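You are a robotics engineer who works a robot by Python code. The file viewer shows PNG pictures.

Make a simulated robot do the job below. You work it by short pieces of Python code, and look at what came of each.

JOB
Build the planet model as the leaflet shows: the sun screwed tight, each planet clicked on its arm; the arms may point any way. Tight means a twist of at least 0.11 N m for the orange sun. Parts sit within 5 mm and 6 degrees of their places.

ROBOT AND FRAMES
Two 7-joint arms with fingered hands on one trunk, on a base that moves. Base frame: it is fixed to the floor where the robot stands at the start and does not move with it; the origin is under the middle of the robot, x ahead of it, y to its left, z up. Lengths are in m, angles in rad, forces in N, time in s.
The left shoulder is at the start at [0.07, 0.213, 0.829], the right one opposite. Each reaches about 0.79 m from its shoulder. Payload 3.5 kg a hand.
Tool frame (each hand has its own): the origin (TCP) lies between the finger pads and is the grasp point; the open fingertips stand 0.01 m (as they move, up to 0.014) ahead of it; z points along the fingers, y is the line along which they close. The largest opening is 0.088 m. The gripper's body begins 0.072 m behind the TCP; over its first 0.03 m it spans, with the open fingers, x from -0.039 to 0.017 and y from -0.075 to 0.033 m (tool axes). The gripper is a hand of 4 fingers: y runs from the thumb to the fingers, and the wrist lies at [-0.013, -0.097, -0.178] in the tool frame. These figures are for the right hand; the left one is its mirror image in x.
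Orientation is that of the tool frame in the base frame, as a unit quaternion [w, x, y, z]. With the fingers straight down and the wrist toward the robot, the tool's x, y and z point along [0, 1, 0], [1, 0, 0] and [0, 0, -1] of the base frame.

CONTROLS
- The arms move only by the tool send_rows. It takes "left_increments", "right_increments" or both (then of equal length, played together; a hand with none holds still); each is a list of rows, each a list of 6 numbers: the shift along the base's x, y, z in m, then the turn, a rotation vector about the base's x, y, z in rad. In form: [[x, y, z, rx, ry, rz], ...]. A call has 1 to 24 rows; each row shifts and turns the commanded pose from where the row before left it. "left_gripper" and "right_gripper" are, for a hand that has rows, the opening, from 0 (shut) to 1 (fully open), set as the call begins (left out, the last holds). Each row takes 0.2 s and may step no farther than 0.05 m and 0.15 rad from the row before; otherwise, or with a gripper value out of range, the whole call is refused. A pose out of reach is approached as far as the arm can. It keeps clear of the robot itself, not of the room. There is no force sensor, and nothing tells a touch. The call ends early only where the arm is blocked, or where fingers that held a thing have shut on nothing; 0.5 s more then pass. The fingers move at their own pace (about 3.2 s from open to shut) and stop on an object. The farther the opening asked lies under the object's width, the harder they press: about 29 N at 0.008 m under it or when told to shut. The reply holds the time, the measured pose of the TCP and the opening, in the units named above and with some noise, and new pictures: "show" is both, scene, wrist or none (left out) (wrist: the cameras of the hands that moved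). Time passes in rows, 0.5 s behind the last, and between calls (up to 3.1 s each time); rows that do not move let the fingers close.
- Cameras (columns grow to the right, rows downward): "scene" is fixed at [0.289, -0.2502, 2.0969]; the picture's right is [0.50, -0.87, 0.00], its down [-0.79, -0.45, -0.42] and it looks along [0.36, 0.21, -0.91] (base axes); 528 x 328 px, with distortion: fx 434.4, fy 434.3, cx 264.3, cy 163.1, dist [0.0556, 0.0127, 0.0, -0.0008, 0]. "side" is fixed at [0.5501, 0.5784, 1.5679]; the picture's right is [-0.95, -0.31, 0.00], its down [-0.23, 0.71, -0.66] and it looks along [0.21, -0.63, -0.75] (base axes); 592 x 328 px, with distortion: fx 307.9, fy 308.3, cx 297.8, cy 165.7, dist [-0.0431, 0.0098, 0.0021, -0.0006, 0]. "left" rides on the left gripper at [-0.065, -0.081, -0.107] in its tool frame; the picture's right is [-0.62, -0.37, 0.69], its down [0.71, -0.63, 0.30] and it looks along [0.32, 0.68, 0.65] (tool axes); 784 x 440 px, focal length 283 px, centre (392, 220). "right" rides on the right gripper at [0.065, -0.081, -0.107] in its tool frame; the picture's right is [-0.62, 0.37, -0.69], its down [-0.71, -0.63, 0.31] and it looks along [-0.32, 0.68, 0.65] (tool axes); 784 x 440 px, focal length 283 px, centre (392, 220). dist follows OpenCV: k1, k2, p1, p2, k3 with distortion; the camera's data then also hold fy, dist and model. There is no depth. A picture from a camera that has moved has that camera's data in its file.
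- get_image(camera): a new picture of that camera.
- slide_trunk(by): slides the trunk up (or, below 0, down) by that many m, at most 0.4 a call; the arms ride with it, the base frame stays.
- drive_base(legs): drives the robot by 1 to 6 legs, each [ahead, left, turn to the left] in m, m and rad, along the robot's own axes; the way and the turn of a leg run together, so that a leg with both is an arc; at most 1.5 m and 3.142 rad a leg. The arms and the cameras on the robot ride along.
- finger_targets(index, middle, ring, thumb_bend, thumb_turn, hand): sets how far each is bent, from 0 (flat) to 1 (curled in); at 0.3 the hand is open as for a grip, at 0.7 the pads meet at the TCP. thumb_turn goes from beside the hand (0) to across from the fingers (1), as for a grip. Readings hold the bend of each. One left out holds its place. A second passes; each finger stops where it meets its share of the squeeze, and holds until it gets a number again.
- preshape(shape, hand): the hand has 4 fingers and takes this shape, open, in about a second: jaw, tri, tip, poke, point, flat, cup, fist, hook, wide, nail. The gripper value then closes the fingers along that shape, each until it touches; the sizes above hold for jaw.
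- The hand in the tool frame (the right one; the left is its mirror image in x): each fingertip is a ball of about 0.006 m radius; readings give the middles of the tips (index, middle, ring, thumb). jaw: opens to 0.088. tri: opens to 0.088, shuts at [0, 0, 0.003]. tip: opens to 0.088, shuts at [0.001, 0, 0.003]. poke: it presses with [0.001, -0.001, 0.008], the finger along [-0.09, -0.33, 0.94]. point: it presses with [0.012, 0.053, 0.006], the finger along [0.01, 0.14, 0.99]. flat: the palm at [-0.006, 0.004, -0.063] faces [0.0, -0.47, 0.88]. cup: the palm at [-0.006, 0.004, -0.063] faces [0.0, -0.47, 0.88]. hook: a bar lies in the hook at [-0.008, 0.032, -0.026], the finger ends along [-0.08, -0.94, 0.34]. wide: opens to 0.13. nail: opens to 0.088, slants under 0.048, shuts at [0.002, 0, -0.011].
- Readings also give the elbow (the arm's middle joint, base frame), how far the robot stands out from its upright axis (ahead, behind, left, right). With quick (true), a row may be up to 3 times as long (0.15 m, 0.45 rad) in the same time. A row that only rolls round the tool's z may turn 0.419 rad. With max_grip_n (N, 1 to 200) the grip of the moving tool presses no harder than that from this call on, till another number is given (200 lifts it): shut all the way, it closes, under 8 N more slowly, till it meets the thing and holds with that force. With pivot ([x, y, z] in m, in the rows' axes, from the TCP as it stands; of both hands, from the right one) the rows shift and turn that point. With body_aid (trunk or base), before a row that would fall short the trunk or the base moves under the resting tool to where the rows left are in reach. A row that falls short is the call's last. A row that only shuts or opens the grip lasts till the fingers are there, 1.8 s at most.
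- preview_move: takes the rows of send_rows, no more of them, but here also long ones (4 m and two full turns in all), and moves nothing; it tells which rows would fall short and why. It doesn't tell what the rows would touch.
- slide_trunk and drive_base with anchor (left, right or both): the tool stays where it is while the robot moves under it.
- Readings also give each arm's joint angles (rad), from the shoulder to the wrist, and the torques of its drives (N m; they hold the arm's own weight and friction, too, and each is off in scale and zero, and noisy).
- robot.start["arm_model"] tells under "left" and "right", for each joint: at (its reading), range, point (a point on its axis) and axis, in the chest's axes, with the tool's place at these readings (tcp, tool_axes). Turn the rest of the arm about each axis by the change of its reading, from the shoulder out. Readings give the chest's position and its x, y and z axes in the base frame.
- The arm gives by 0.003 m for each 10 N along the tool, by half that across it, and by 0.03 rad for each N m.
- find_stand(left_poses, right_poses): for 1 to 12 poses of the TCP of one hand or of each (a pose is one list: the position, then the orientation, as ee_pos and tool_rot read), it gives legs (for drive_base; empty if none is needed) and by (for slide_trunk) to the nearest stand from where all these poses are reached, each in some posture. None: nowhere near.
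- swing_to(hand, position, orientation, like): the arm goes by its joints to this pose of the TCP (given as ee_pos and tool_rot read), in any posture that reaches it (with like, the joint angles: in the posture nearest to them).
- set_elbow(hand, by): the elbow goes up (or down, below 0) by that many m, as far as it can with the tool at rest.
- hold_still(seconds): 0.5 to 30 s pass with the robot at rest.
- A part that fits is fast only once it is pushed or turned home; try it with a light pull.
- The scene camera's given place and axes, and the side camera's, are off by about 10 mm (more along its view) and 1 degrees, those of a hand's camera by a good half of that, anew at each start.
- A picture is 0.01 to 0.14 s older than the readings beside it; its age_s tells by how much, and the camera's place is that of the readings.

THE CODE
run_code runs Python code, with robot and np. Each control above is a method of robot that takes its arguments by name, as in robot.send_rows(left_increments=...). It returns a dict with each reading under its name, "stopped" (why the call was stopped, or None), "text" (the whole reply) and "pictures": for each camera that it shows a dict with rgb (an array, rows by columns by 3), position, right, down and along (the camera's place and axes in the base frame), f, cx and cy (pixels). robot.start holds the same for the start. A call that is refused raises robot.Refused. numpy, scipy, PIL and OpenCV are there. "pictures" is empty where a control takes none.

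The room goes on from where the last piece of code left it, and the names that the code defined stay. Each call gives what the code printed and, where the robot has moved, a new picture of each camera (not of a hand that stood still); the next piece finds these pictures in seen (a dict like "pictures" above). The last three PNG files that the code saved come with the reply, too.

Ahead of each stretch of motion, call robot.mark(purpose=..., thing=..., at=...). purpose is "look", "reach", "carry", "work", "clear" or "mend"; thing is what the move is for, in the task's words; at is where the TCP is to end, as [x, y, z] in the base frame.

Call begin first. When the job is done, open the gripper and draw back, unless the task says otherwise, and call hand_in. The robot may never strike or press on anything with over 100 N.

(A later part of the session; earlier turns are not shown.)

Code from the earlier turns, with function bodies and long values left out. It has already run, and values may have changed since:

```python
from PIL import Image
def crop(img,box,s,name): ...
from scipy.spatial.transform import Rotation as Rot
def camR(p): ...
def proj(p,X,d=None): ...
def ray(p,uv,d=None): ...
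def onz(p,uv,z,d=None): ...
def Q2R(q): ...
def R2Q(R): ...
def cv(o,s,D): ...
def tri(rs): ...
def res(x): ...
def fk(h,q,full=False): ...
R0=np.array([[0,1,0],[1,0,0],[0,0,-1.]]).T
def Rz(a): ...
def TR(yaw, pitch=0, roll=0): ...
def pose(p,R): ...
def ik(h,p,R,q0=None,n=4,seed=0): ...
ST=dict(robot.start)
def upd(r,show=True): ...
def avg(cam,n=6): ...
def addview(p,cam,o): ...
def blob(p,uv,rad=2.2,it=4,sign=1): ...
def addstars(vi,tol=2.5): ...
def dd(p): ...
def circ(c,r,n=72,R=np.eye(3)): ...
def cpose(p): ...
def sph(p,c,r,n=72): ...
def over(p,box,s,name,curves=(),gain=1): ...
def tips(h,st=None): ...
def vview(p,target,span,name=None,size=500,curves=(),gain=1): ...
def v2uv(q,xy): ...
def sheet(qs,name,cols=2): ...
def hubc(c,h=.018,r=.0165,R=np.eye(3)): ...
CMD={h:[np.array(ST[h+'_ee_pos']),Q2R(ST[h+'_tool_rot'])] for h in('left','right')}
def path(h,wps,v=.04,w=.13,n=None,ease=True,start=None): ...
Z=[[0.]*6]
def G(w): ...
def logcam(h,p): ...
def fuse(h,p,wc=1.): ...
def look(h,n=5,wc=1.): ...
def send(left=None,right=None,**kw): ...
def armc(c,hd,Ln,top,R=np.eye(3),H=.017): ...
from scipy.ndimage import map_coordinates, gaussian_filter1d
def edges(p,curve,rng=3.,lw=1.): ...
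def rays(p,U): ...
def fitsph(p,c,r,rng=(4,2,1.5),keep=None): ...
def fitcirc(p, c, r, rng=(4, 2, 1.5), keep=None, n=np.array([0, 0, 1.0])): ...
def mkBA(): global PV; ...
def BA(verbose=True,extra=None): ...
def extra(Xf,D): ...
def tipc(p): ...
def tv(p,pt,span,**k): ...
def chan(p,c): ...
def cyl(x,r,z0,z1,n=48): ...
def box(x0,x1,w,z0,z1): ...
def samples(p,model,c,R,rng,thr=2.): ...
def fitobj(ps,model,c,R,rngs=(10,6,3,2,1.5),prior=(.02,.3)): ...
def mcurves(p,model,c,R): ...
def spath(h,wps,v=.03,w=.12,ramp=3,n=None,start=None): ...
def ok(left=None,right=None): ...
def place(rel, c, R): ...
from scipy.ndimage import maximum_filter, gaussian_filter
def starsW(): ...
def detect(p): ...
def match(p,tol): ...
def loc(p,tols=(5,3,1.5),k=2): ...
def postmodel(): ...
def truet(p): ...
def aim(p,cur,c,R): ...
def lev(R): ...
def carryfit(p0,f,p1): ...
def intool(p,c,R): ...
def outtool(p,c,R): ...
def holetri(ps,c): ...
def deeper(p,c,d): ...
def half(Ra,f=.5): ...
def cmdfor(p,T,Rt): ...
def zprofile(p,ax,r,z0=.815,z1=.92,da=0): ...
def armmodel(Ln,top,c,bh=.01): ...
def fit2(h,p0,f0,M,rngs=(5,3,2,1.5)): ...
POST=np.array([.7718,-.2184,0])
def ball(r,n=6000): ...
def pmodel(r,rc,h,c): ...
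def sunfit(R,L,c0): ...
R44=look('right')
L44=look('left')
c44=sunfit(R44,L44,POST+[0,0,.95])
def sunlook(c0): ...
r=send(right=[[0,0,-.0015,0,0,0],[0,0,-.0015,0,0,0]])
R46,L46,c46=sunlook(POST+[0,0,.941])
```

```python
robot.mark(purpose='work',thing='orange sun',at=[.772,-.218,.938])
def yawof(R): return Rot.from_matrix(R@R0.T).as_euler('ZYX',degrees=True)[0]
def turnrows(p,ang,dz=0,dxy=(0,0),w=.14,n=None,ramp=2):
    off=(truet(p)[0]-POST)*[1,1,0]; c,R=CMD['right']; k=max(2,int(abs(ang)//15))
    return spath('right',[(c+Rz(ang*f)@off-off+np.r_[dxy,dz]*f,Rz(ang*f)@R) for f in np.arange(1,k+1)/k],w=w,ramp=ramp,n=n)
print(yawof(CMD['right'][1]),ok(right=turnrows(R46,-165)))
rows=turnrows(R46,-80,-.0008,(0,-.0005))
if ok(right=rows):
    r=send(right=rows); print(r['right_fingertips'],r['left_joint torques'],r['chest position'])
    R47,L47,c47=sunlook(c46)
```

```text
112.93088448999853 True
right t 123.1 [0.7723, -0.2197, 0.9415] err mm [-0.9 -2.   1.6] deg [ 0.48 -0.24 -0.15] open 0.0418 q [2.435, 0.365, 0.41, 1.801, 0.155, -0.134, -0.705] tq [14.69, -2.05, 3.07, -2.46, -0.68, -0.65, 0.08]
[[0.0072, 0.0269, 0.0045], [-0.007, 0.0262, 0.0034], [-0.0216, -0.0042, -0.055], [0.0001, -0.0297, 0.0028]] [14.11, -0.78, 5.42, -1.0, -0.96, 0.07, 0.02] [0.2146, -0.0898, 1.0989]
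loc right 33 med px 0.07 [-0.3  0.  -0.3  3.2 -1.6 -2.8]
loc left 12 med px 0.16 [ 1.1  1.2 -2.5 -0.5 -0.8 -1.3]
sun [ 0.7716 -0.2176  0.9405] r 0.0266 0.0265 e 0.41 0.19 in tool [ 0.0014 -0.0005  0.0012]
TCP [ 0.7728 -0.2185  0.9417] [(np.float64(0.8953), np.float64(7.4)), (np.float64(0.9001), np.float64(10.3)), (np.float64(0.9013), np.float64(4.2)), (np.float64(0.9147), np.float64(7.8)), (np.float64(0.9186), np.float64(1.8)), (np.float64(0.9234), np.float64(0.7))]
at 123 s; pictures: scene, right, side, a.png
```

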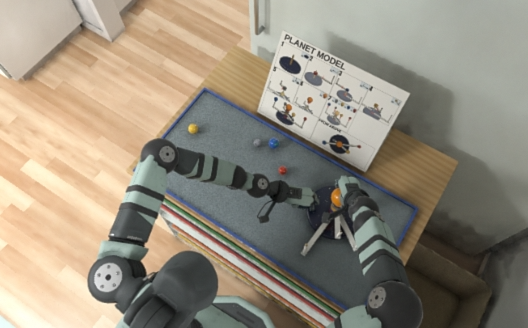

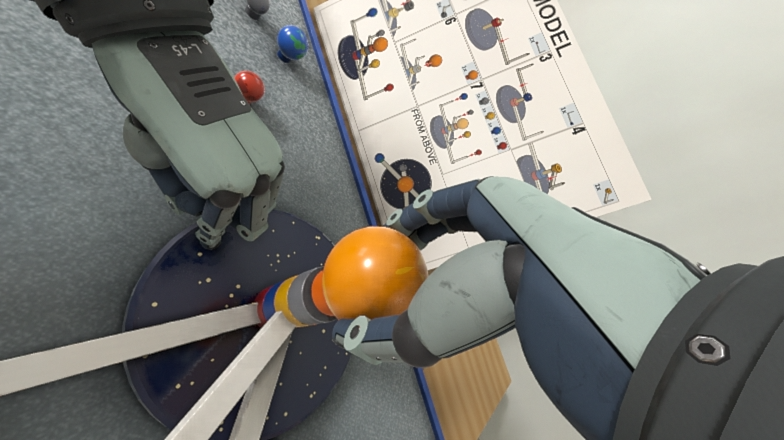

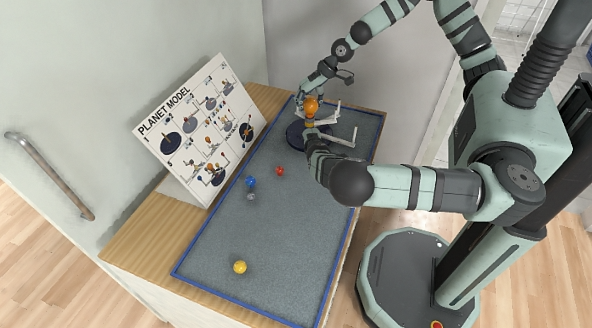

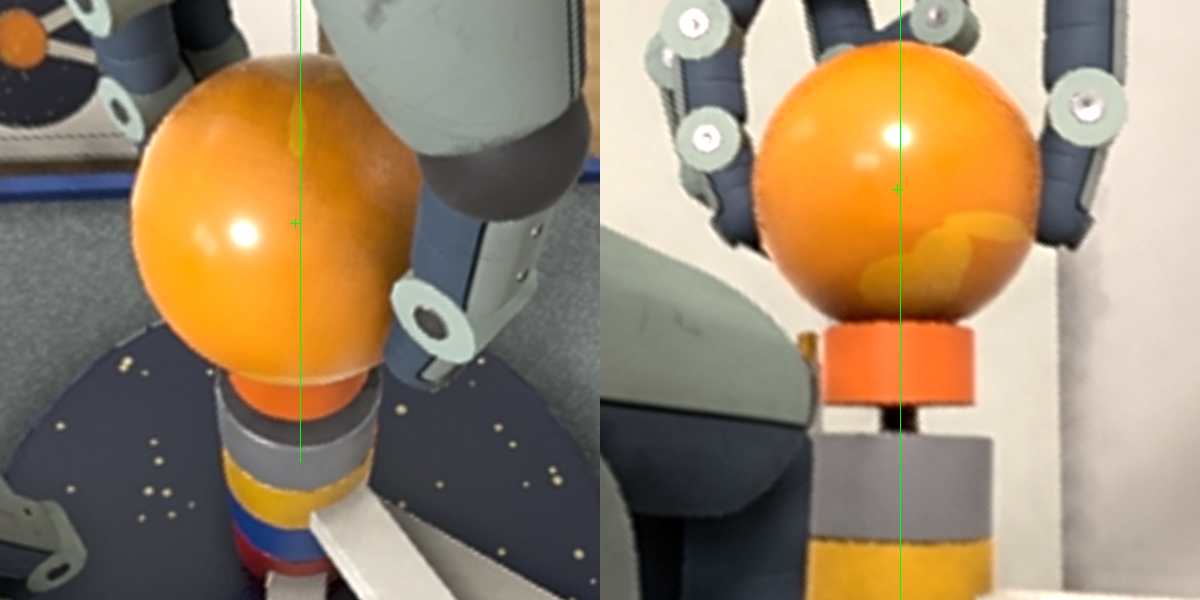

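```python
def gap(L):
    t=cpose(L)[0]; d=(t-POST)*[1,1,0]; d/=np.linalg.norm(d); zs=np.arange(.887,.922,.00005); o=[]
    for a in (-50,-40,-30,30,40,50):
        u=proj(L,POST+Rz(a)@d*.0137+np.outer(zs,[0,0,1]),dd(L)); o.append(np.stack([map_coordinates(L['rgb'][...,k].astype(float),[u[:,1]-.5,u[:,0]-.5],order=1) for k in range(3)],1))
    o=np.mean(o,0); gR=gaussian_filter1d(o[:,0],6,order=1); gB=gaussian_filter1d(o[:,2]-o[:,0],6,order=1); m=zs>.907
    return round(zs[~m][gB[~m].argmin()],5),round(zs[m][gR[m].argmin()],5)
rows=turnrows(R47,-85,-.0005,(0,0))
if ok(right=rows):
    r=send(right=rows); print(r['right_fingertips'],r['left_joint torques'],r['chest position'])
    R48,L48,c48=sunlook(c47)
print([gap(x) for x in(L46,L47,L48)])
```

```text
right t 125.9 [0.7717, -0.2217, 0.9414] err mm [-0.6 -3.1  2. ] deg [ 0.13 -0.35 -0.  ] open 0.0418 q [2.337, -0.168, 0.574, 1.531, 1.075, -0.368, 0.745] tq [17.06, 2.09, 1.91, -6.41, -0.29, 0.79, 0.13]
[[0.0072, 0.0269, 0.0045], [-0.007, 0.0262, 0.0034], [-0.0216, -0.0042, -0.055], [0.0001, -0.0297, 0.0028]] [13.96, -0.92, 5.14, -1.42, -1.02, -0.01, 0.05] [0.2142, -0.0893, 1.0989]
loc right 32 med px 0.07 [-1.  -0.2 -1.6  2.2 -1.7 -6.4]
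loc left 12 med px 0.15 [ 1.2  1.2 -2.5 -0.4 -0.9 -1.5]
sun [ 0.7723 -0.2183  0.9401] r 0.027 0.0264 e 0.25 0.19 in tool [ 0.0003 -0.0002  0.0016]
TCP [ 0.7721 -0.2186  0.9418] [(np.float64(0.8953), np.float64(8.1)), (np.float64(0.8999), np.float64(10.7)), (np.float64(0.9009), np.float64(3.7)), (np.float64(0.9143), np.float64(6.5)), (np.float64(0.9166), np.float64(1.5)), (np.float64(0.918), np.float64(1.7))]
[(np.float64(0.90115), np.float64(0.91495)), (np.float64(0.9009), np.float64(0.91485)), (np.float64(0.9006), np.float64(0.9144))]
at 126 s; pictures: scene, right, side, a.png
```

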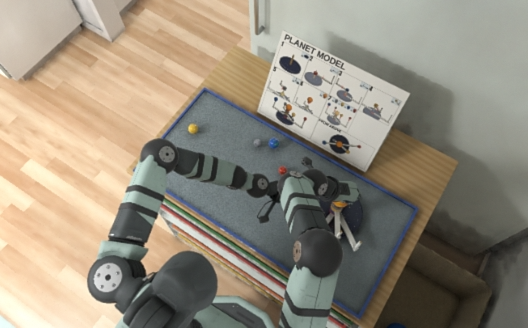

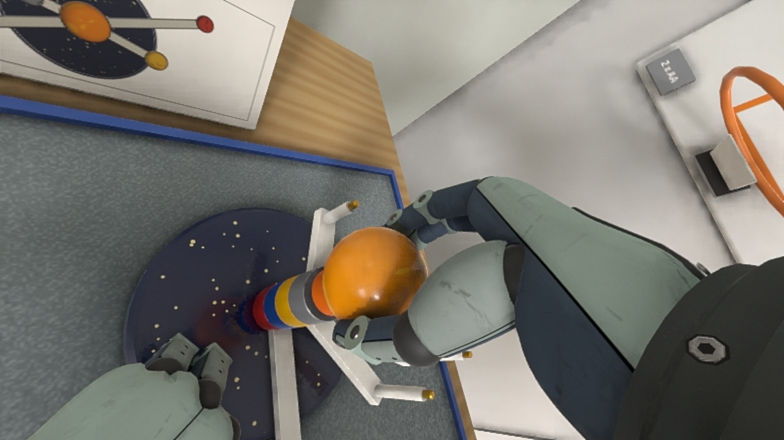

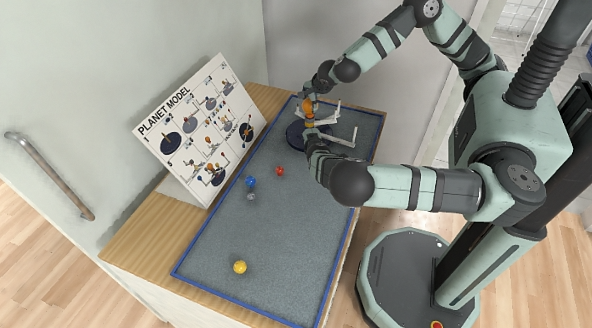

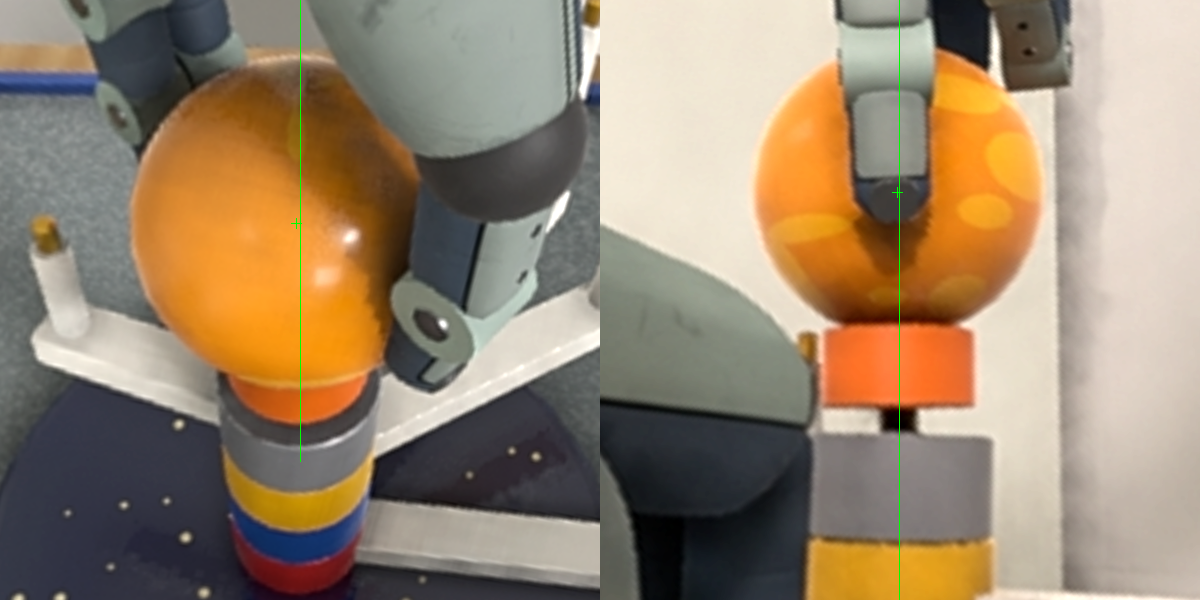

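```python
def rollrows(ang,w):
    a=np.radians(ang); n=int(np.ceil(abs(a)/w))+1; wt=np.ones(n); wt[0]=wt[-1]=.5
    z=-CMD['right'][1][:,2]
    return [[0,0,0]+(z*a*x/wt.sum()).tolist() for x in wt]
SC0=np.array([.772,-.2172,0]); TURN=165
def regrip(zs,y0=121,grip=8,left=None):
    y=yawof(CMD['right'][1])
    r=send(right=path('right',[(SC0+[0,0,zs+.0005],TR(y))],n=2,ease=False)+Z,left=left,rg=G(.066),quiet=True); a=r['right_opening']
    if r['stopped']: return False
    rows=rollrows(y0-y,.3)
    if not ok(right=rows): return False
    r=send(right=rows,quiet=True)
    if r['stopped']: return False
    r=send(right=Z,rg=0,max_grip_n=grip); print(a,r['right_fingertips']); return r['stopped'] is None
def stroke(ang,w=.2):
    global TURN
    rows=rollrows(-ang,w)
    if not ok(right=rows): return False
    r=send(right=rows); TURN+=ang; print(r['right_fingertips'],'left tq',r['left_joint torques']); return r['stopped'] is None
if regrip(c48[2],left=[[0,0,-.001,0,0,0]]*2):
    Ra,La,ca=sunlook(c48); Image.open('a.png').save('b.png'); print(gap(La))
    if stroke(174):
        Rb_,Lb,cb=sunlook(ca); print(gap(Lb),TURN)
```

```text
right t 133.0 [0.7725, -0.2164, 0.9431] err mm [0.5 0.8 2.5] deg [-0.15  0.55  0.1 ] open 0.0439 q [1.977, 0.237, 0.461, 0.892, -0.443, -1.459, -1.614] tq [22.3, 0.06, 2.89, -5.69, -0.56, -0.42, 0.04]
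0.0683 [[0.0067, 0.0279, 0.0045], [-0.0071, 0.0251, 0.0043], [-0.0214, -0.0063, -0.0515], [-0.0001, -0.029, 0.0033]]
loc right 29 med px 0.17 [-1.1  0.5 -0.7  0.1 -1.2 -4.5]
loc left 11 med px 0.12 [ 0.6  0.9 -2.8 -0.5 -1.6 -2.3]
sun [ 0.7716 -0.218   0.9405] r 0.0271 0.0266 e 0.21 0.26 in tool [0.0011 0.0009 0.0017]
TCP [ 0.7729 -0.2182  0.9422] [(np.float64(0.8955), np.float64(6.8)), (np.float64(0.8986), np.float64(0.7)), (np.float64(0.9002), np.float64(10.5)), (np.float64(0.9013), np.float64(4.1)), (np.float64(0.9148), np.float64(7.9)), (np.float64(0.9168), np.float64(1.6)), (np.float64(0.9181), np.float64(1.8)), (np.float64(0.9245), np.float64(0.6)), (np.float64(0.9265), np.float64(0.6))]
(np.float64(0.90095), np.float64(0.91485))
right t 136.9 [0.7704, -0.2214, 0.9424] err mm [-1.6 -4.2  1.8] deg [ 0.04 -0.11 -0.02] open 0.043 q [2.332, -0.155, 0.583, 1.517, 1.079, -0.387, 0.742] tq [19.08, 1.6, 2.44, -7.3, -0.21, 1.04, 0.12]
[[0.0071, 0.027, 0.003], [-0.0071, 0.0251, 0.0043], [-0.0214, -0.0029, -0.0548], [-0.0001, -0.029, 0.0033]] left tq [13.64, -0.44, 4.68, -0.91, -0.7, 0.01, -0.05]
loc right 32 med px 0.08 [-1.  -0.2 -0.5  2.2 -1.  -4.5]
loc left 11 med px 0.11 [ 0.9  0.5 -2.  -0.9 -1.9 -1.5]
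sun [ 0.7724 -0.2181  0.9395] r 0.0265 0.0264 e 0.31 0.18 in tool [0.0006 0.0009 0.002 ]
TCP [ 0.7713 -0.2177  0.9415] [(np.float64(0.8954), np.float64(8.0)), (np.float64(0.8994), np.float64(10.8)), (np.float64(0.9005), np.float64(4.5)), (np.float64(0.9138), np.float64(7.9)), (np.float64(0.9175), np.float64(1.9))]
(np.float64(0.9001), np.float64(0.91405)) 339
at 137 s; pictures: scene, side, b.png, a.png
```

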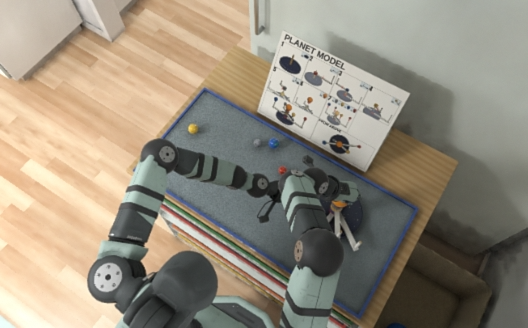

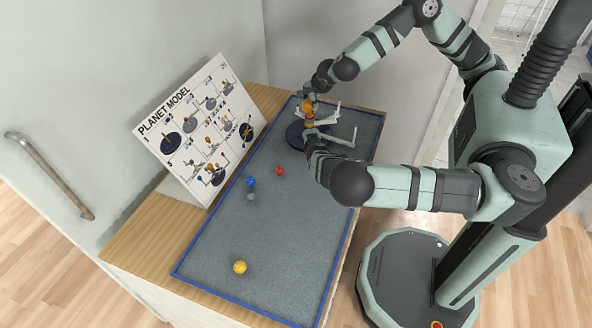

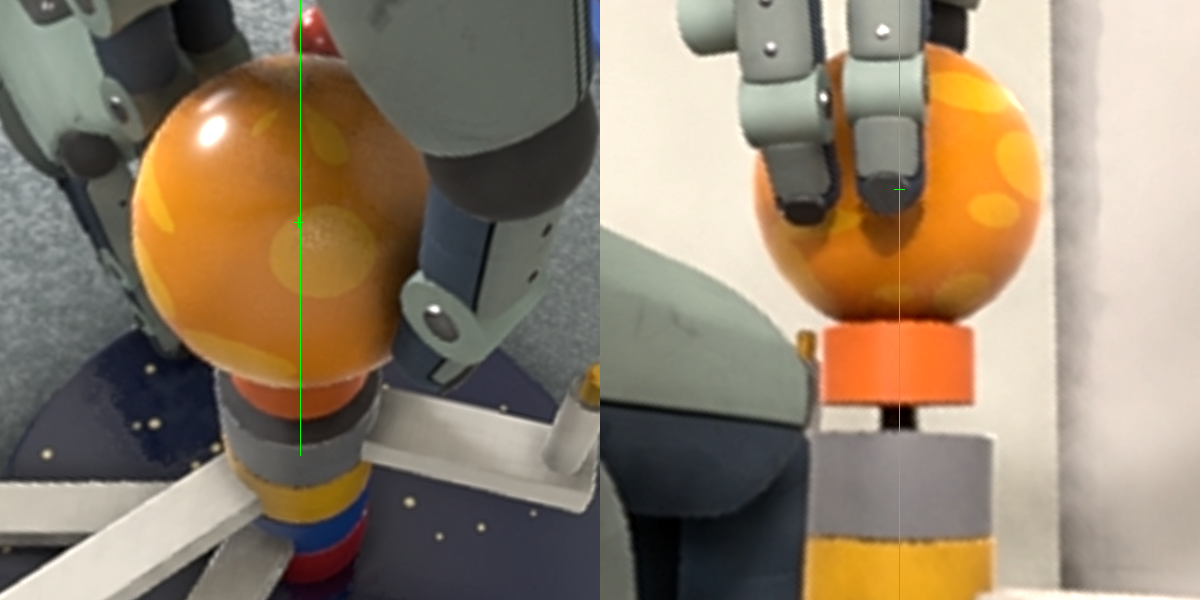

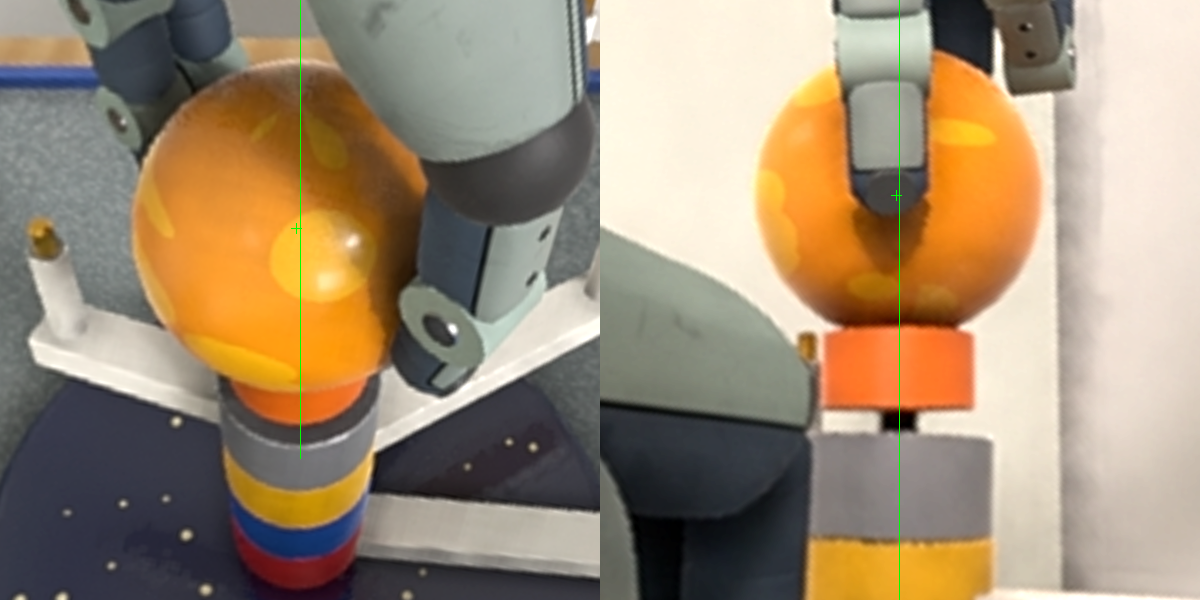

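```python
import io,contextlib
def quiet(f,*a,**k):
    with contextlib.redirect_stdout(io.StringIO()): return f(*a,**k)
def unwrap(p,c,lon0):
    lon=np.radians(lon0+np.arange(-180,180,.5)); lat=np.radians(np.arange(0,66,1.5)); LO,LA=np.meshgrid(lon,lat)
    N=np.stack([np.cos(LA)*np.cos(LO),np.cos(LA)*np.sin(LO),np.sin(LA)],-1); X=c+.0265*N; u=proj(p,X.reshape(-1,3),dd(p))
    I=np.stack([map_coordinates(p['rgb'][...,k].astype(float),[u[:,1]-.5,u[:,0]-.5],order=1) for k in range(3)],-1).reshape(N.shape)
    v=cpose(p)[0]-X; v/=np.linalg.norm(v,axis=2)[...,None]; m=((v*N).sum(2)>.35)&(I[...,0]>1.8*I[...,2])
    h=(I[...,1]-I[...,2])/np.maximum(I[...,0]-I[...,2],5); bg=gaussian_filter(h*m,(8,30))/np.maximum(gaussian_filter(m*1.,(8,30)),1e-3)
    return (h-bg)*m,m
def slip(Ra,ca,Rb,cb):  # turn of the sun relative to the hand, degrees (positive: it lagged)
    A,ma=unwrap(Ra,ca,yawof(truet(Ra)[1])); B,mb=unwrap(Rb,cb,yawof(truet(Rb)[1])); o=[]
    for s in range(-20,120):
        B2=np.roll(B,-s,1); m=ma&np.roll(mb,-s,1); o.append((np.corrcoef(A[m],B2[m])[0,1],s*.5))
    return max(o)
def gapmm(L):
    z=zprofile(L,POST,.0135,.89,.925,da=35); top=max([x for x in z if .906<x[0]<.9165],key=lambda x:x[1])[0]; return round((top-.0144-.8953)*1000,2)
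print(slip(Ra,ca,Rb_,cb),gapmm(La),gapmm(Lb))
for k in range(3):
    if not regrip(cb[2]): break
    Ra,La,ca=quiet(sunlook,cb); Image.open('a.png').save('b.png')
    if not stroke(174): break
    Rb_,Lb,cb=quiet(sunlook,ca); s=slip(Ra,ca,Rb_,cb); print('turned',TURN,'gap',gapmm(La),gapmm(Lb),'slip',s,cb,(Lb['dv']*1000).round(1),(Rb_['dv']*1000).round(1))
    if s[0]<.5 or abs(s[1])>4 or abs(Rb_['dv'][5])>.012: break
```

```text
(np.float64(0.8030381219103438), 0.0) 5.1 4.1
right t 146.2 [0.7717, -0.2169, 0.9417] err mm [-0.3  0.3  1.7] deg [-0.17  0.19 -0.04] open 0.0441 q [1.986, 0.239, 0.452, 0.911, -0.433, -1.442, -1.628] tq [23.41, -0.39, 2.68, -6.18, -0.66, -0.02, 0.0]
0.0686 [[0.0077, 0.0277, 0.0033], [-0.007, 0.026, 0.0036], [-0.021, -0.0045, -0.054], [0.0012, -0.0304, 0.0034]]
right t 150.0 [0.7712, -0.2201, 0.9409] err mm [-0.8 -2.9  0.9] deg [ 0.29 -0.51  0.09] open 0.0435 q [2.339, -0.155, 0.578, 1.532, 1.061, -0.38, 0.759] tq [20.34, 2.52, 2.2, -7.09, 0.42, 0.82, 0.03]
[[0.0066, 0.0264, 0.003], [-0.007, 0.026, 0.0036], [-0.0208, -0.0043, -0.0554], [0.0014, -0.0313, 0.0018]] left tq [13.57, -0.55, 4.54, -1.29, -0.56, 0.07, -0.03]
turned 513 gap 4.3 3.4 slip (np.float64(0.3187908899213771), 4.0) [ 0.7725 -0.2184  0.9387] [ 0.3  0.7 -2.  -0.3 -1.2 -1.8] [-1.   0.7 -1.   6.2 -0.9 -3.3]
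at 150 s; pictures: scene, side, b.png, a.png
```

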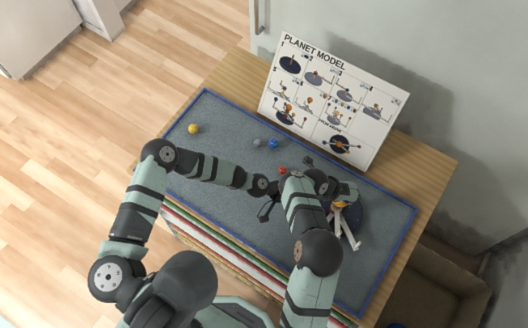

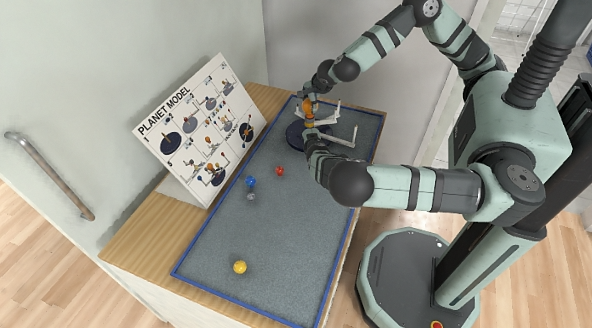

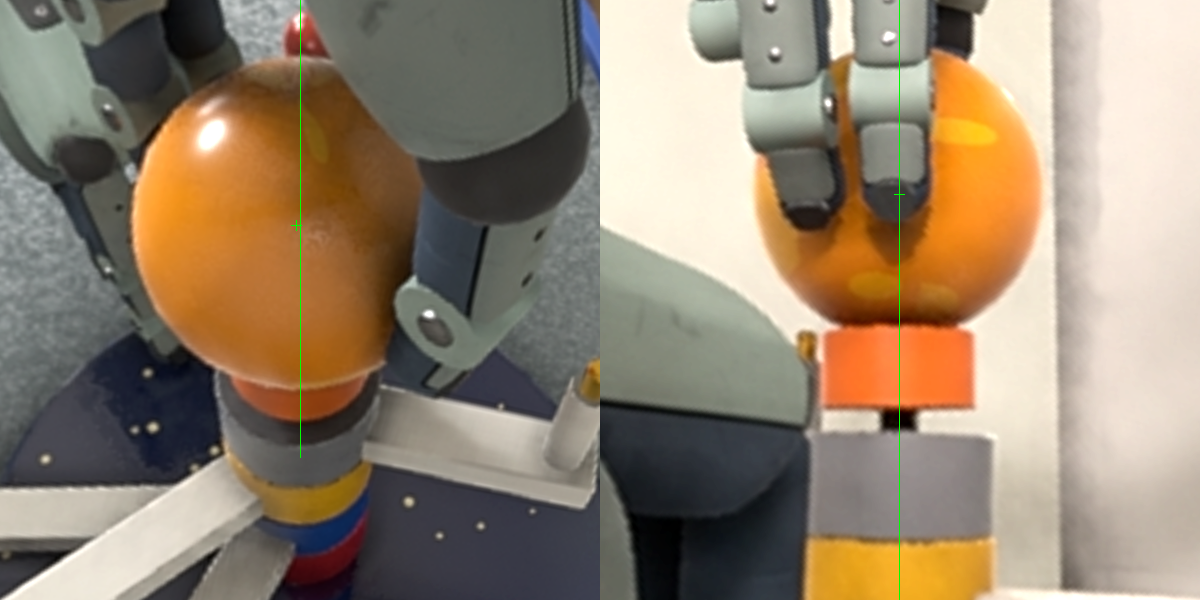

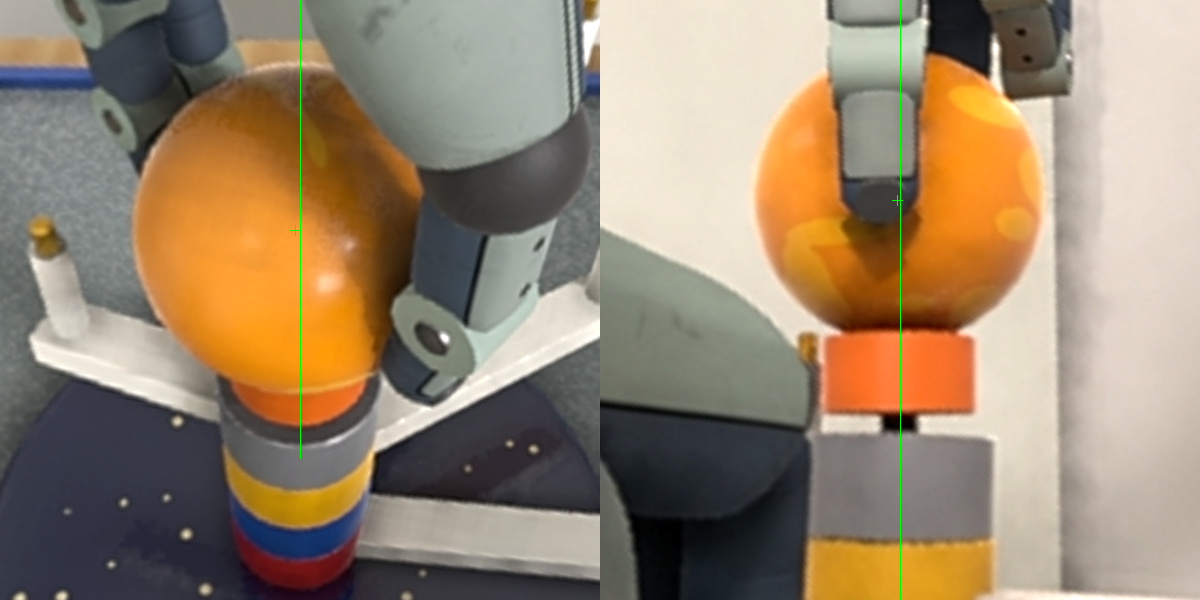

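```python
for k in range(2):
    g0=gapmm(Lb)
    if not regrip(cb[2]): break
    Ra,La,ca=quiet(sunlook,cb); Image.open('a.png').save('b.png')
    if not stroke(174): break
    Rb_,Lb,cb=quiet(sunlook,ca); s=slip(Ra,ca,Rb_,cb); print('turned',TURN,'gap',gapmm(La),gapmm(Lb),'slip',s,cb,(Lb['dv']*1000).round(1),(Rb_['dv']*1000).round(1))
    if g0-gapmm(Lb)<.45 or (s[0]>.5 and abs(s[1])>4) or abs(Rb_['dv'][5])>.012: break
```

```text
right t 158.8 [0.773, -0.219, 0.9398] err mm [ 1.  -1.8  0.6] deg [-0.28  0.16  0.21] open 0.0434 q [1.983, 0.237, 0.45, 0.902, -0.45, -1.447, -1.614] tq [24.74, -0.43, 2.89, -6.19, -0.85, 0.18, -0.01]
0.0658 [[0.008, 0.0283, 0.0035], [-0.0068, 0.0268, 0.0037], [-0.021, -0.005, -0.0541], [0.0002, -0.0285, 0.0029]]
right t 162.7 [0.7704, -0.22, 0.9401] err mm [-1.6 -2.8  0.9] deg [ 0.43 -0.22  0.2 ] open 0.043 q [2.34, -0.164, 0.564, 1.525, 1.045, -0.396, 0.761] tq [20.15, 2.18, 1.35, -7.73, 0.64, 1.34, 0.09]
[[0.0069, 0.0283, 0.0037], [-0.0068, 0.0268, 0.0037], [-0.0215, -0.0033, -0.055], [-0.0009, -0.028, 0.0025]] left tq [13.66, -0.36, 4.24, -0.94, -0.56, 0.02, 0.0]
turned 687 gap 3.6 2.7 slip (np.float64(0.8687022240100855), 1.5) [ 0.7726 -0.2185  0.9381] [ 0.3  0.7 -1.9 -0.3 -1.3 -2.1] [-1.7 -0.3 -1.   2.1 -1.6 -3.1]
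right t 170.3 [0.7723, -0.2183, 0.9393] err mm [ 0.3 -1.1  0.7] deg [-0.63  0.54  0.21] open 0.0429 q [1.976, 0.234, 0.445, 0.894, -0.466, -1.452, -1.602] tq [22.69, 0.47, 2.46, -6.02, -0.54, 0.0, 0.02]
0.0678 [[0.008, 0.0281, 0.0045], [-0.0064, 0.0285, 0.0038], [-0.0217, -0.0059, -0.0503], [0.0001, -0.0282, 0.0032]]
right t 174.1 [0.7722, -0.2187, 0.939] err mm [ 0.2 -1.5  0.4] deg [ 0.29 -0.51 -0.02] open 0.0424 q [2.337, -0.169, 0.56, 1.525, 1.045, -0.391, 0.768] tq [22.0, 2.36, 1.62, -8.68, 0.67, 1.67, 0.16]
[[0.008, 0.0261, 0.0024], [-0.0064, 0.0285, 0.0038], [-0.0209, -0.0045, -0.0547], [-0.001, -0.0297, 0.0028]] left tq [13.65, -0.72, 4.74, -1.31, -0.58, 0.01, -0.01]
turned 861 gap 2.8 2.3 slip (np.float64(0.33304262542002977), 1.0) [ 0.7727 -0.2182  0.9378] [ 0.3  0.7 -2.1 -0.2 -0.9 -4.3] [-1.7 -0.1 -0.   2.1 -1.2 -5.8]
at 174 s; pictures: scene, side, b.png, a.png
```

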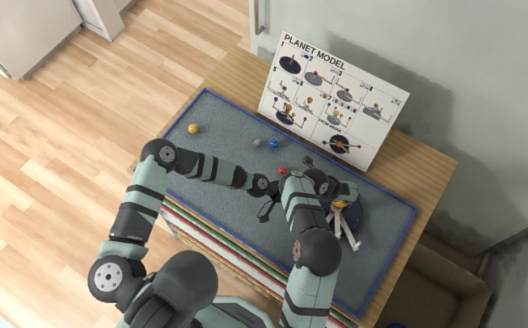

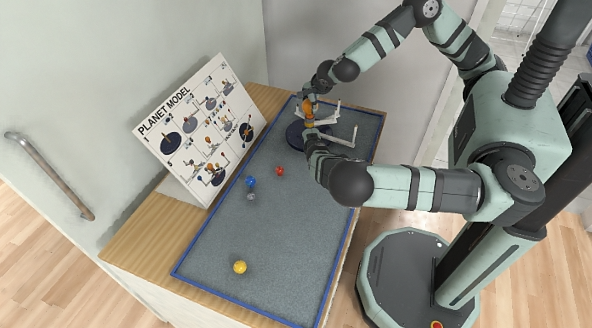

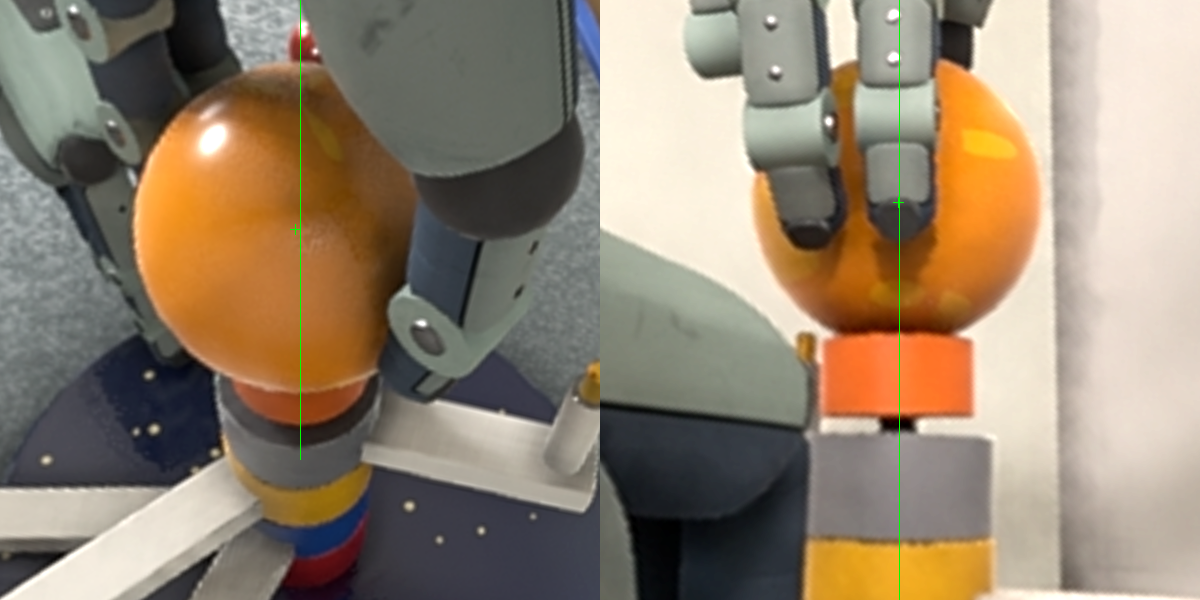

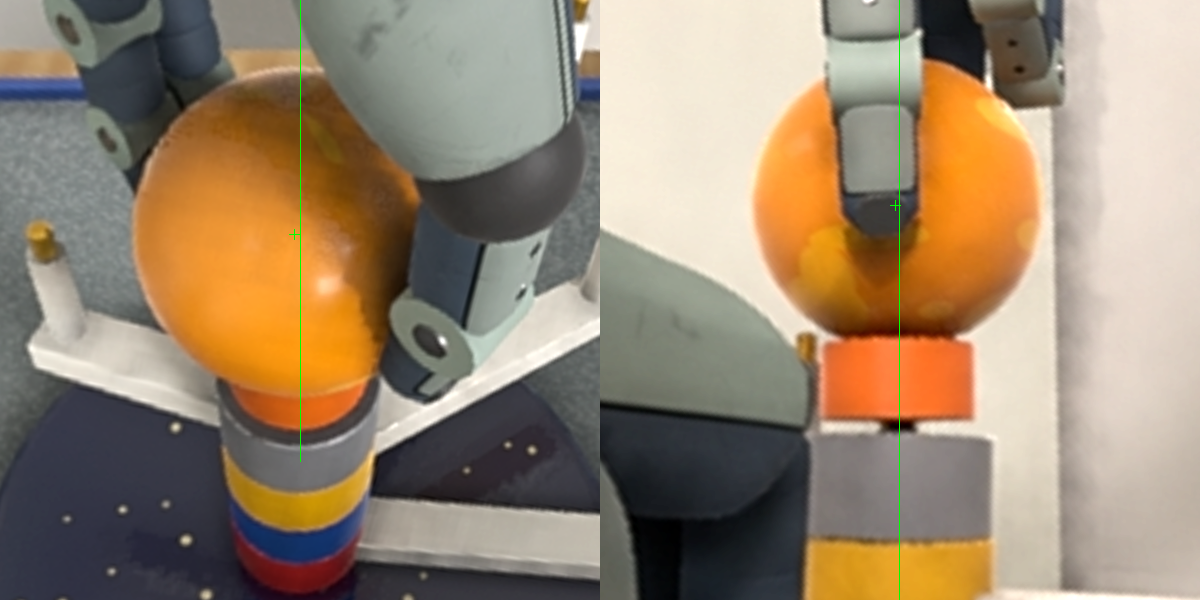

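```python
def stroke2(ang):
    global TURN
    rows=rollrows(-ang,.14); tot=sum(abs(x[5]) for x in rows)
    for x in rows: x[2]=-.0014*ang/360*abs(x[5])/tot
    if not ok(right=rows): return False
    r=send(right=rows); TURN+=ang; print('   ',r['right_fingertips']); return r['stopped'] is None
def series(n,parts=(87,87)):
    global Ra,La,ca,Rb_,Lb,cb
    for k in range(n):
        if not regrip(cb[2]): return
        Ra,La,ca=quiet(sunlook,cb); Image.open('a.png').save('b.png'); t0=np.array(ST['right_fingertips'])
        for a in parts:
            if not stroke2(a): return
            Rb_,Lb,cb=quiet(sunlook,ca); s=slip(Ra,ca,Rb_,cb); t1=np.array(ST['right_fingertips']); sh=((t1-t0)[:2,0].mean()-(t1-t0)[3,0])*1000
            print('turned',TURN,'gap',gapmm(Lb),'slip',np.round(s,2),'shear %.1f'%sh,(Lb['dv']*1000).round(1),(Rb_['dv']*1000).round(1))
            if s[0]<.2 or abs(s[1])>5 or abs(sh)>3.5 or np.abs(Rb_['dv'][3:]).max()>.012: return
series(2)
```

```text
right t 181.8 [0.7724, -0.2189, 0.9389] err mm [ 0.4 -1.7  0.6] deg [-0.34  0.38  0.21] open 0.0426 q [1.979, 0.236, 0.445, 0.901, -0.464, -1.449, -1.602] tq [23.84, -0.85, 2.83, -5.02, -0.85, -0.54, 0.1]
0.0665 [[0.0073, 0.0276, 0.0026], [-0.0078, 0.0265, 0.0039], [-0.0209, -0.0046, -0.0538], [0.0003, -0.029, 0.003]]
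right t 184.7 [0.7711, -0.2208, 0.9379] err mm [-0.9 -3.6 -0.1] deg [0.22 0.4  0.46] open 0.0423 q [2.431, 0.34, 0.386, 1.777, 0.124, -0.188, -0.709] tq [18.36, -1.28, 4.29, -5.74, -1.77, 0.29, 0.07]
    [[0.0073, 0.0278, 0.0034], [-0.0079, 0.0265, 0.0041], [-0.0203, -0.0041, -0.0553], [-0.0003, -0.0278, 0.0019]]
turned 948 gap 2.0 slip [0.87 0.5 ] shear 0.5 [ 0.8  0.6 -2.1 -0.8 -4.6 -1.8] [-0.7  1.2 -0.3  6.6 -2.2 -4.1]
right t 187.6 [0.7705, -0.2181, 0.9384] err mm [-1.5 -0.9  0.8] deg [0.47 0.04 0.34] open 0.0422 q [2.34, -0.171, 0.559, 1.529, 1.037, -0.398, 0.763] tq [20.52, 1.91, 2.12, -7.95, 0.25, 1.18, 0.12]
    [[0.0073, 0.0278, 0.0034], [-0.0079, 0.0265, 0.0041], [-0.0203, -0.0041, -0.0553], [-0.0003, -0.0278, 0.0019]]
turned 1035 gap 1.7 slip [0.89 1.5 ] shear 0.5 [ 0.5  0.2 -2.2 -1.  -1.6 -1.2] [-1.4  0.2 -0.5  1.7 -1.3 -6.2]
right t 195.3 [0.7728, -0.2181, 0.9399] err mm [ 0.8 -0.9  2.3] deg [-0.31  0.27  0.21] open 0.0446 q [1.974, 0.234, 0.447, 0.89, -0.469, -1.452, -1.599] tq [22.98, -0.36, 2.76, -5.19, -0.68, -0.22, 0.04]
0.0659 [[0.0068, 0.0279, 0.0031], [-0.007, 0.0271, 0.0035], [-0.0209, -0.0058, -0.0495], [-0.0008, -0.0299, 0.002]]
right t 198.2 [0.7713, -0.219, 0.9402] err mm [-0.7 -1.8  3. ] deg [0.32 0.35 0.21] open 0.0438 q [2.435, 0.326, 0.372, 1.773, 0.106, -0.192, -0.695] tq [16.41, -1.73, 3.71, -4.74, -1.46, -0.15, 0.04]
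    [[0.0075, 0.0283, 0.0043], [-0.007, 0.0271, 0.0035], [-0.0218, -0.0037, -0.0554], [-0.0003, -0.03, 0.0025]]
turned 1122 gap 1.4 slip [0.41 0.  ] shear -0.1 [ 0.4  0.3 -1.5 -0.6 -1.3 -1.7] [-0.4  0.1 -1.   3.1 -1.7 -5.3]
right t 201.0 [0.7706, -0.2195, 0.9389] err mm [-1.4 -2.3  2. ] deg [ 0.29 -0.14  0.45] open 0.0432 q [2.335, -0.166, 0.562, 1.525, 1.044, -0.389, 0.759] tq [18.38, 1.93, 1.78, -7.33, -0.05, 1.18, 0.16]
    [[0.0075, 0.0283, 0.0043], [-0.007, 0.0271, 0.0035], [-0.0222, -0.0026, -0.0551], [-0.0009, -0.0304, 0.0024]]
turned 1209 gap 1.2 slip [0.33 0.  ] shear 0.5 [ 0.5  0.2 -1.7 -0.4 -1.2 -1.4] [-1.1  0.1 -1.2  4.9 -1.8 -3.9]
at 201 s; pictures: scene, side, b.png, a.png
```

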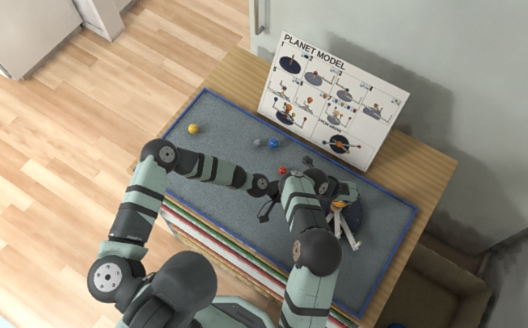

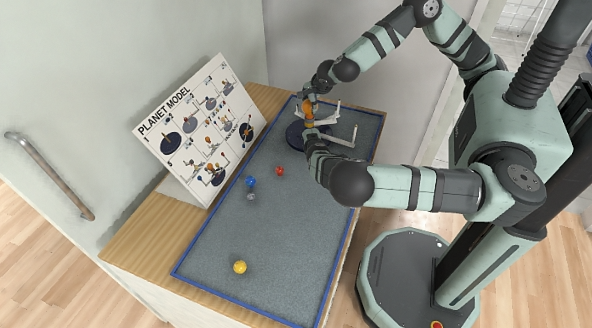

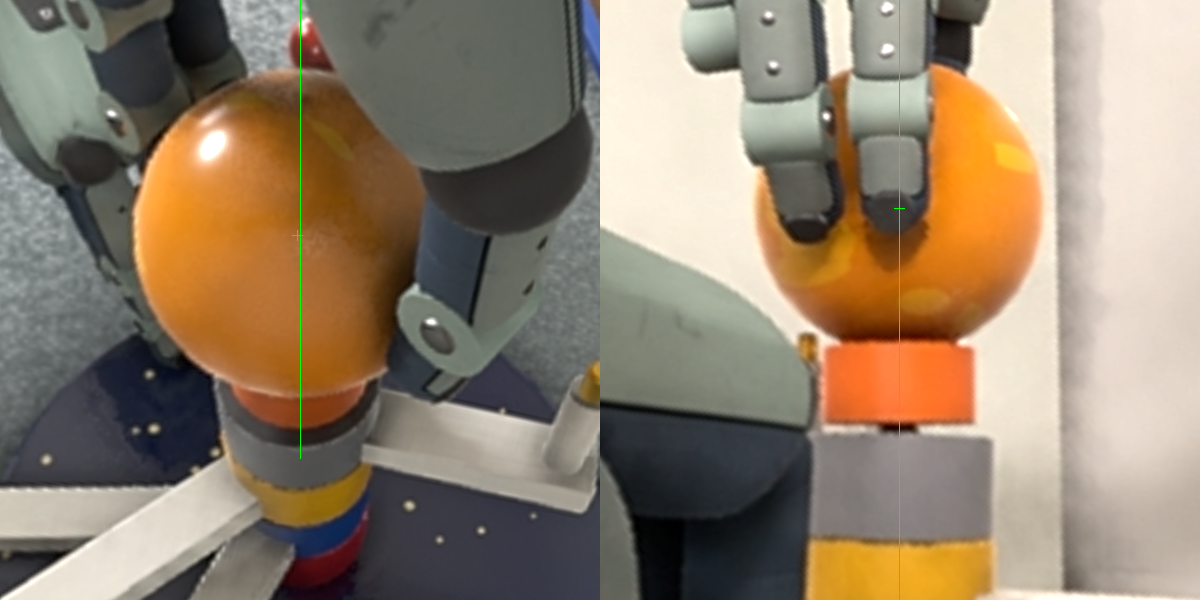

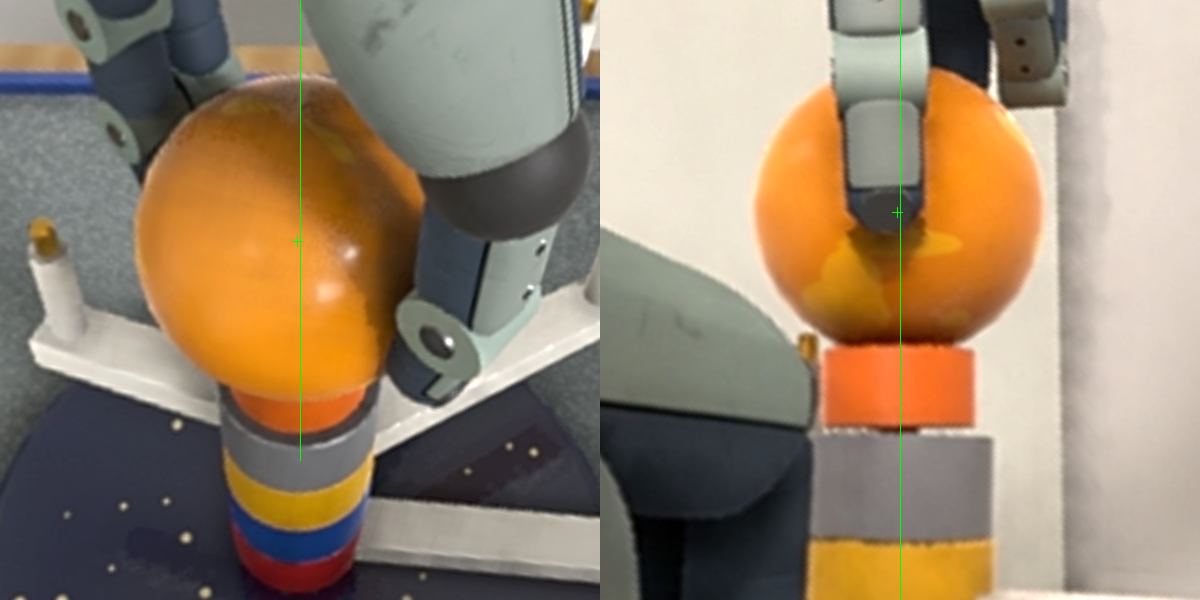

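```python
series(1)
```

```text
right t 209.1 [0.772, -0.2187, 0.9397] err mm [ 0.  -1.5  3. ] deg [-0.29  0.63  0.32] open 0.0452 q [1.965, 0.236, 0.454, 0.878, -0.489, -1.464, -1.581] tq [22.9, 0.16, 2.71, -5.76, -0.68, 0.12, 0.02]
0.0672 [[0.0068, 0.0278, 0.0028], [-0.0079, 0.0275, 0.0031], [-0.0208, -0.0065, -0.0504], [0.0005, -0.0311, 0.0027]]
right t 211.9 [0.7718, -0.219, 0.9392] err mm [-0.2 -1.8  2.8] deg [0.42 0.3  0.21] open 0.0442 q [2.435, 0.326, 0.374, 1.777, 0.11, -0.185, -0.693] tq [17.55, -1.23, 3.23, -4.31, -0.86, 0.01, 0.06]
    [[0.0068, 0.0278, 0.0028], [-0.0079, 0.0275, 0.0031], [-0.0218, -0.0041, -0.0545], [-0.0006, -0.0315, 0.0034]]
turned 1296 gap 0.7 slip [0.88 1.  ] shear 1.1 [ 0.5  0.3 -1.8 -0.4 -1.3 -1.7] [-0.7  0.2 -1.7  3.4 -1.2 -5. ]
right t 214.6 [0.7715, -0.2187, 0.9392] err mm [-0.5 -1.5  3.1] deg [ 0.4  -0.47  0.2 ] open 0.0445 q [2.344, -0.178, 0.546, 1.531, 1.023, -0.398, 0.778] tq [17.99, 1.99, 1.81, -6.49, 0.14, 0.55, 0.11]
    [[0.0068, 0.0278, 0.0028], [-0.0079, 0.0275, 0.0031], [-0.0226, -0.003, -0.0552], [0.0003, -0.0302, 0.0019]]
turned 1383 gap 0.5 slip [0.89 1.  ] shear 0.2 [ 0.6  0.1 -2.1 -0.9 -1.9 -1.3] [-1.  -0.3 -1.3  2.7 -2.1 -5.1]
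at 215 s; pictures: scene, side, b.png, a.png
```

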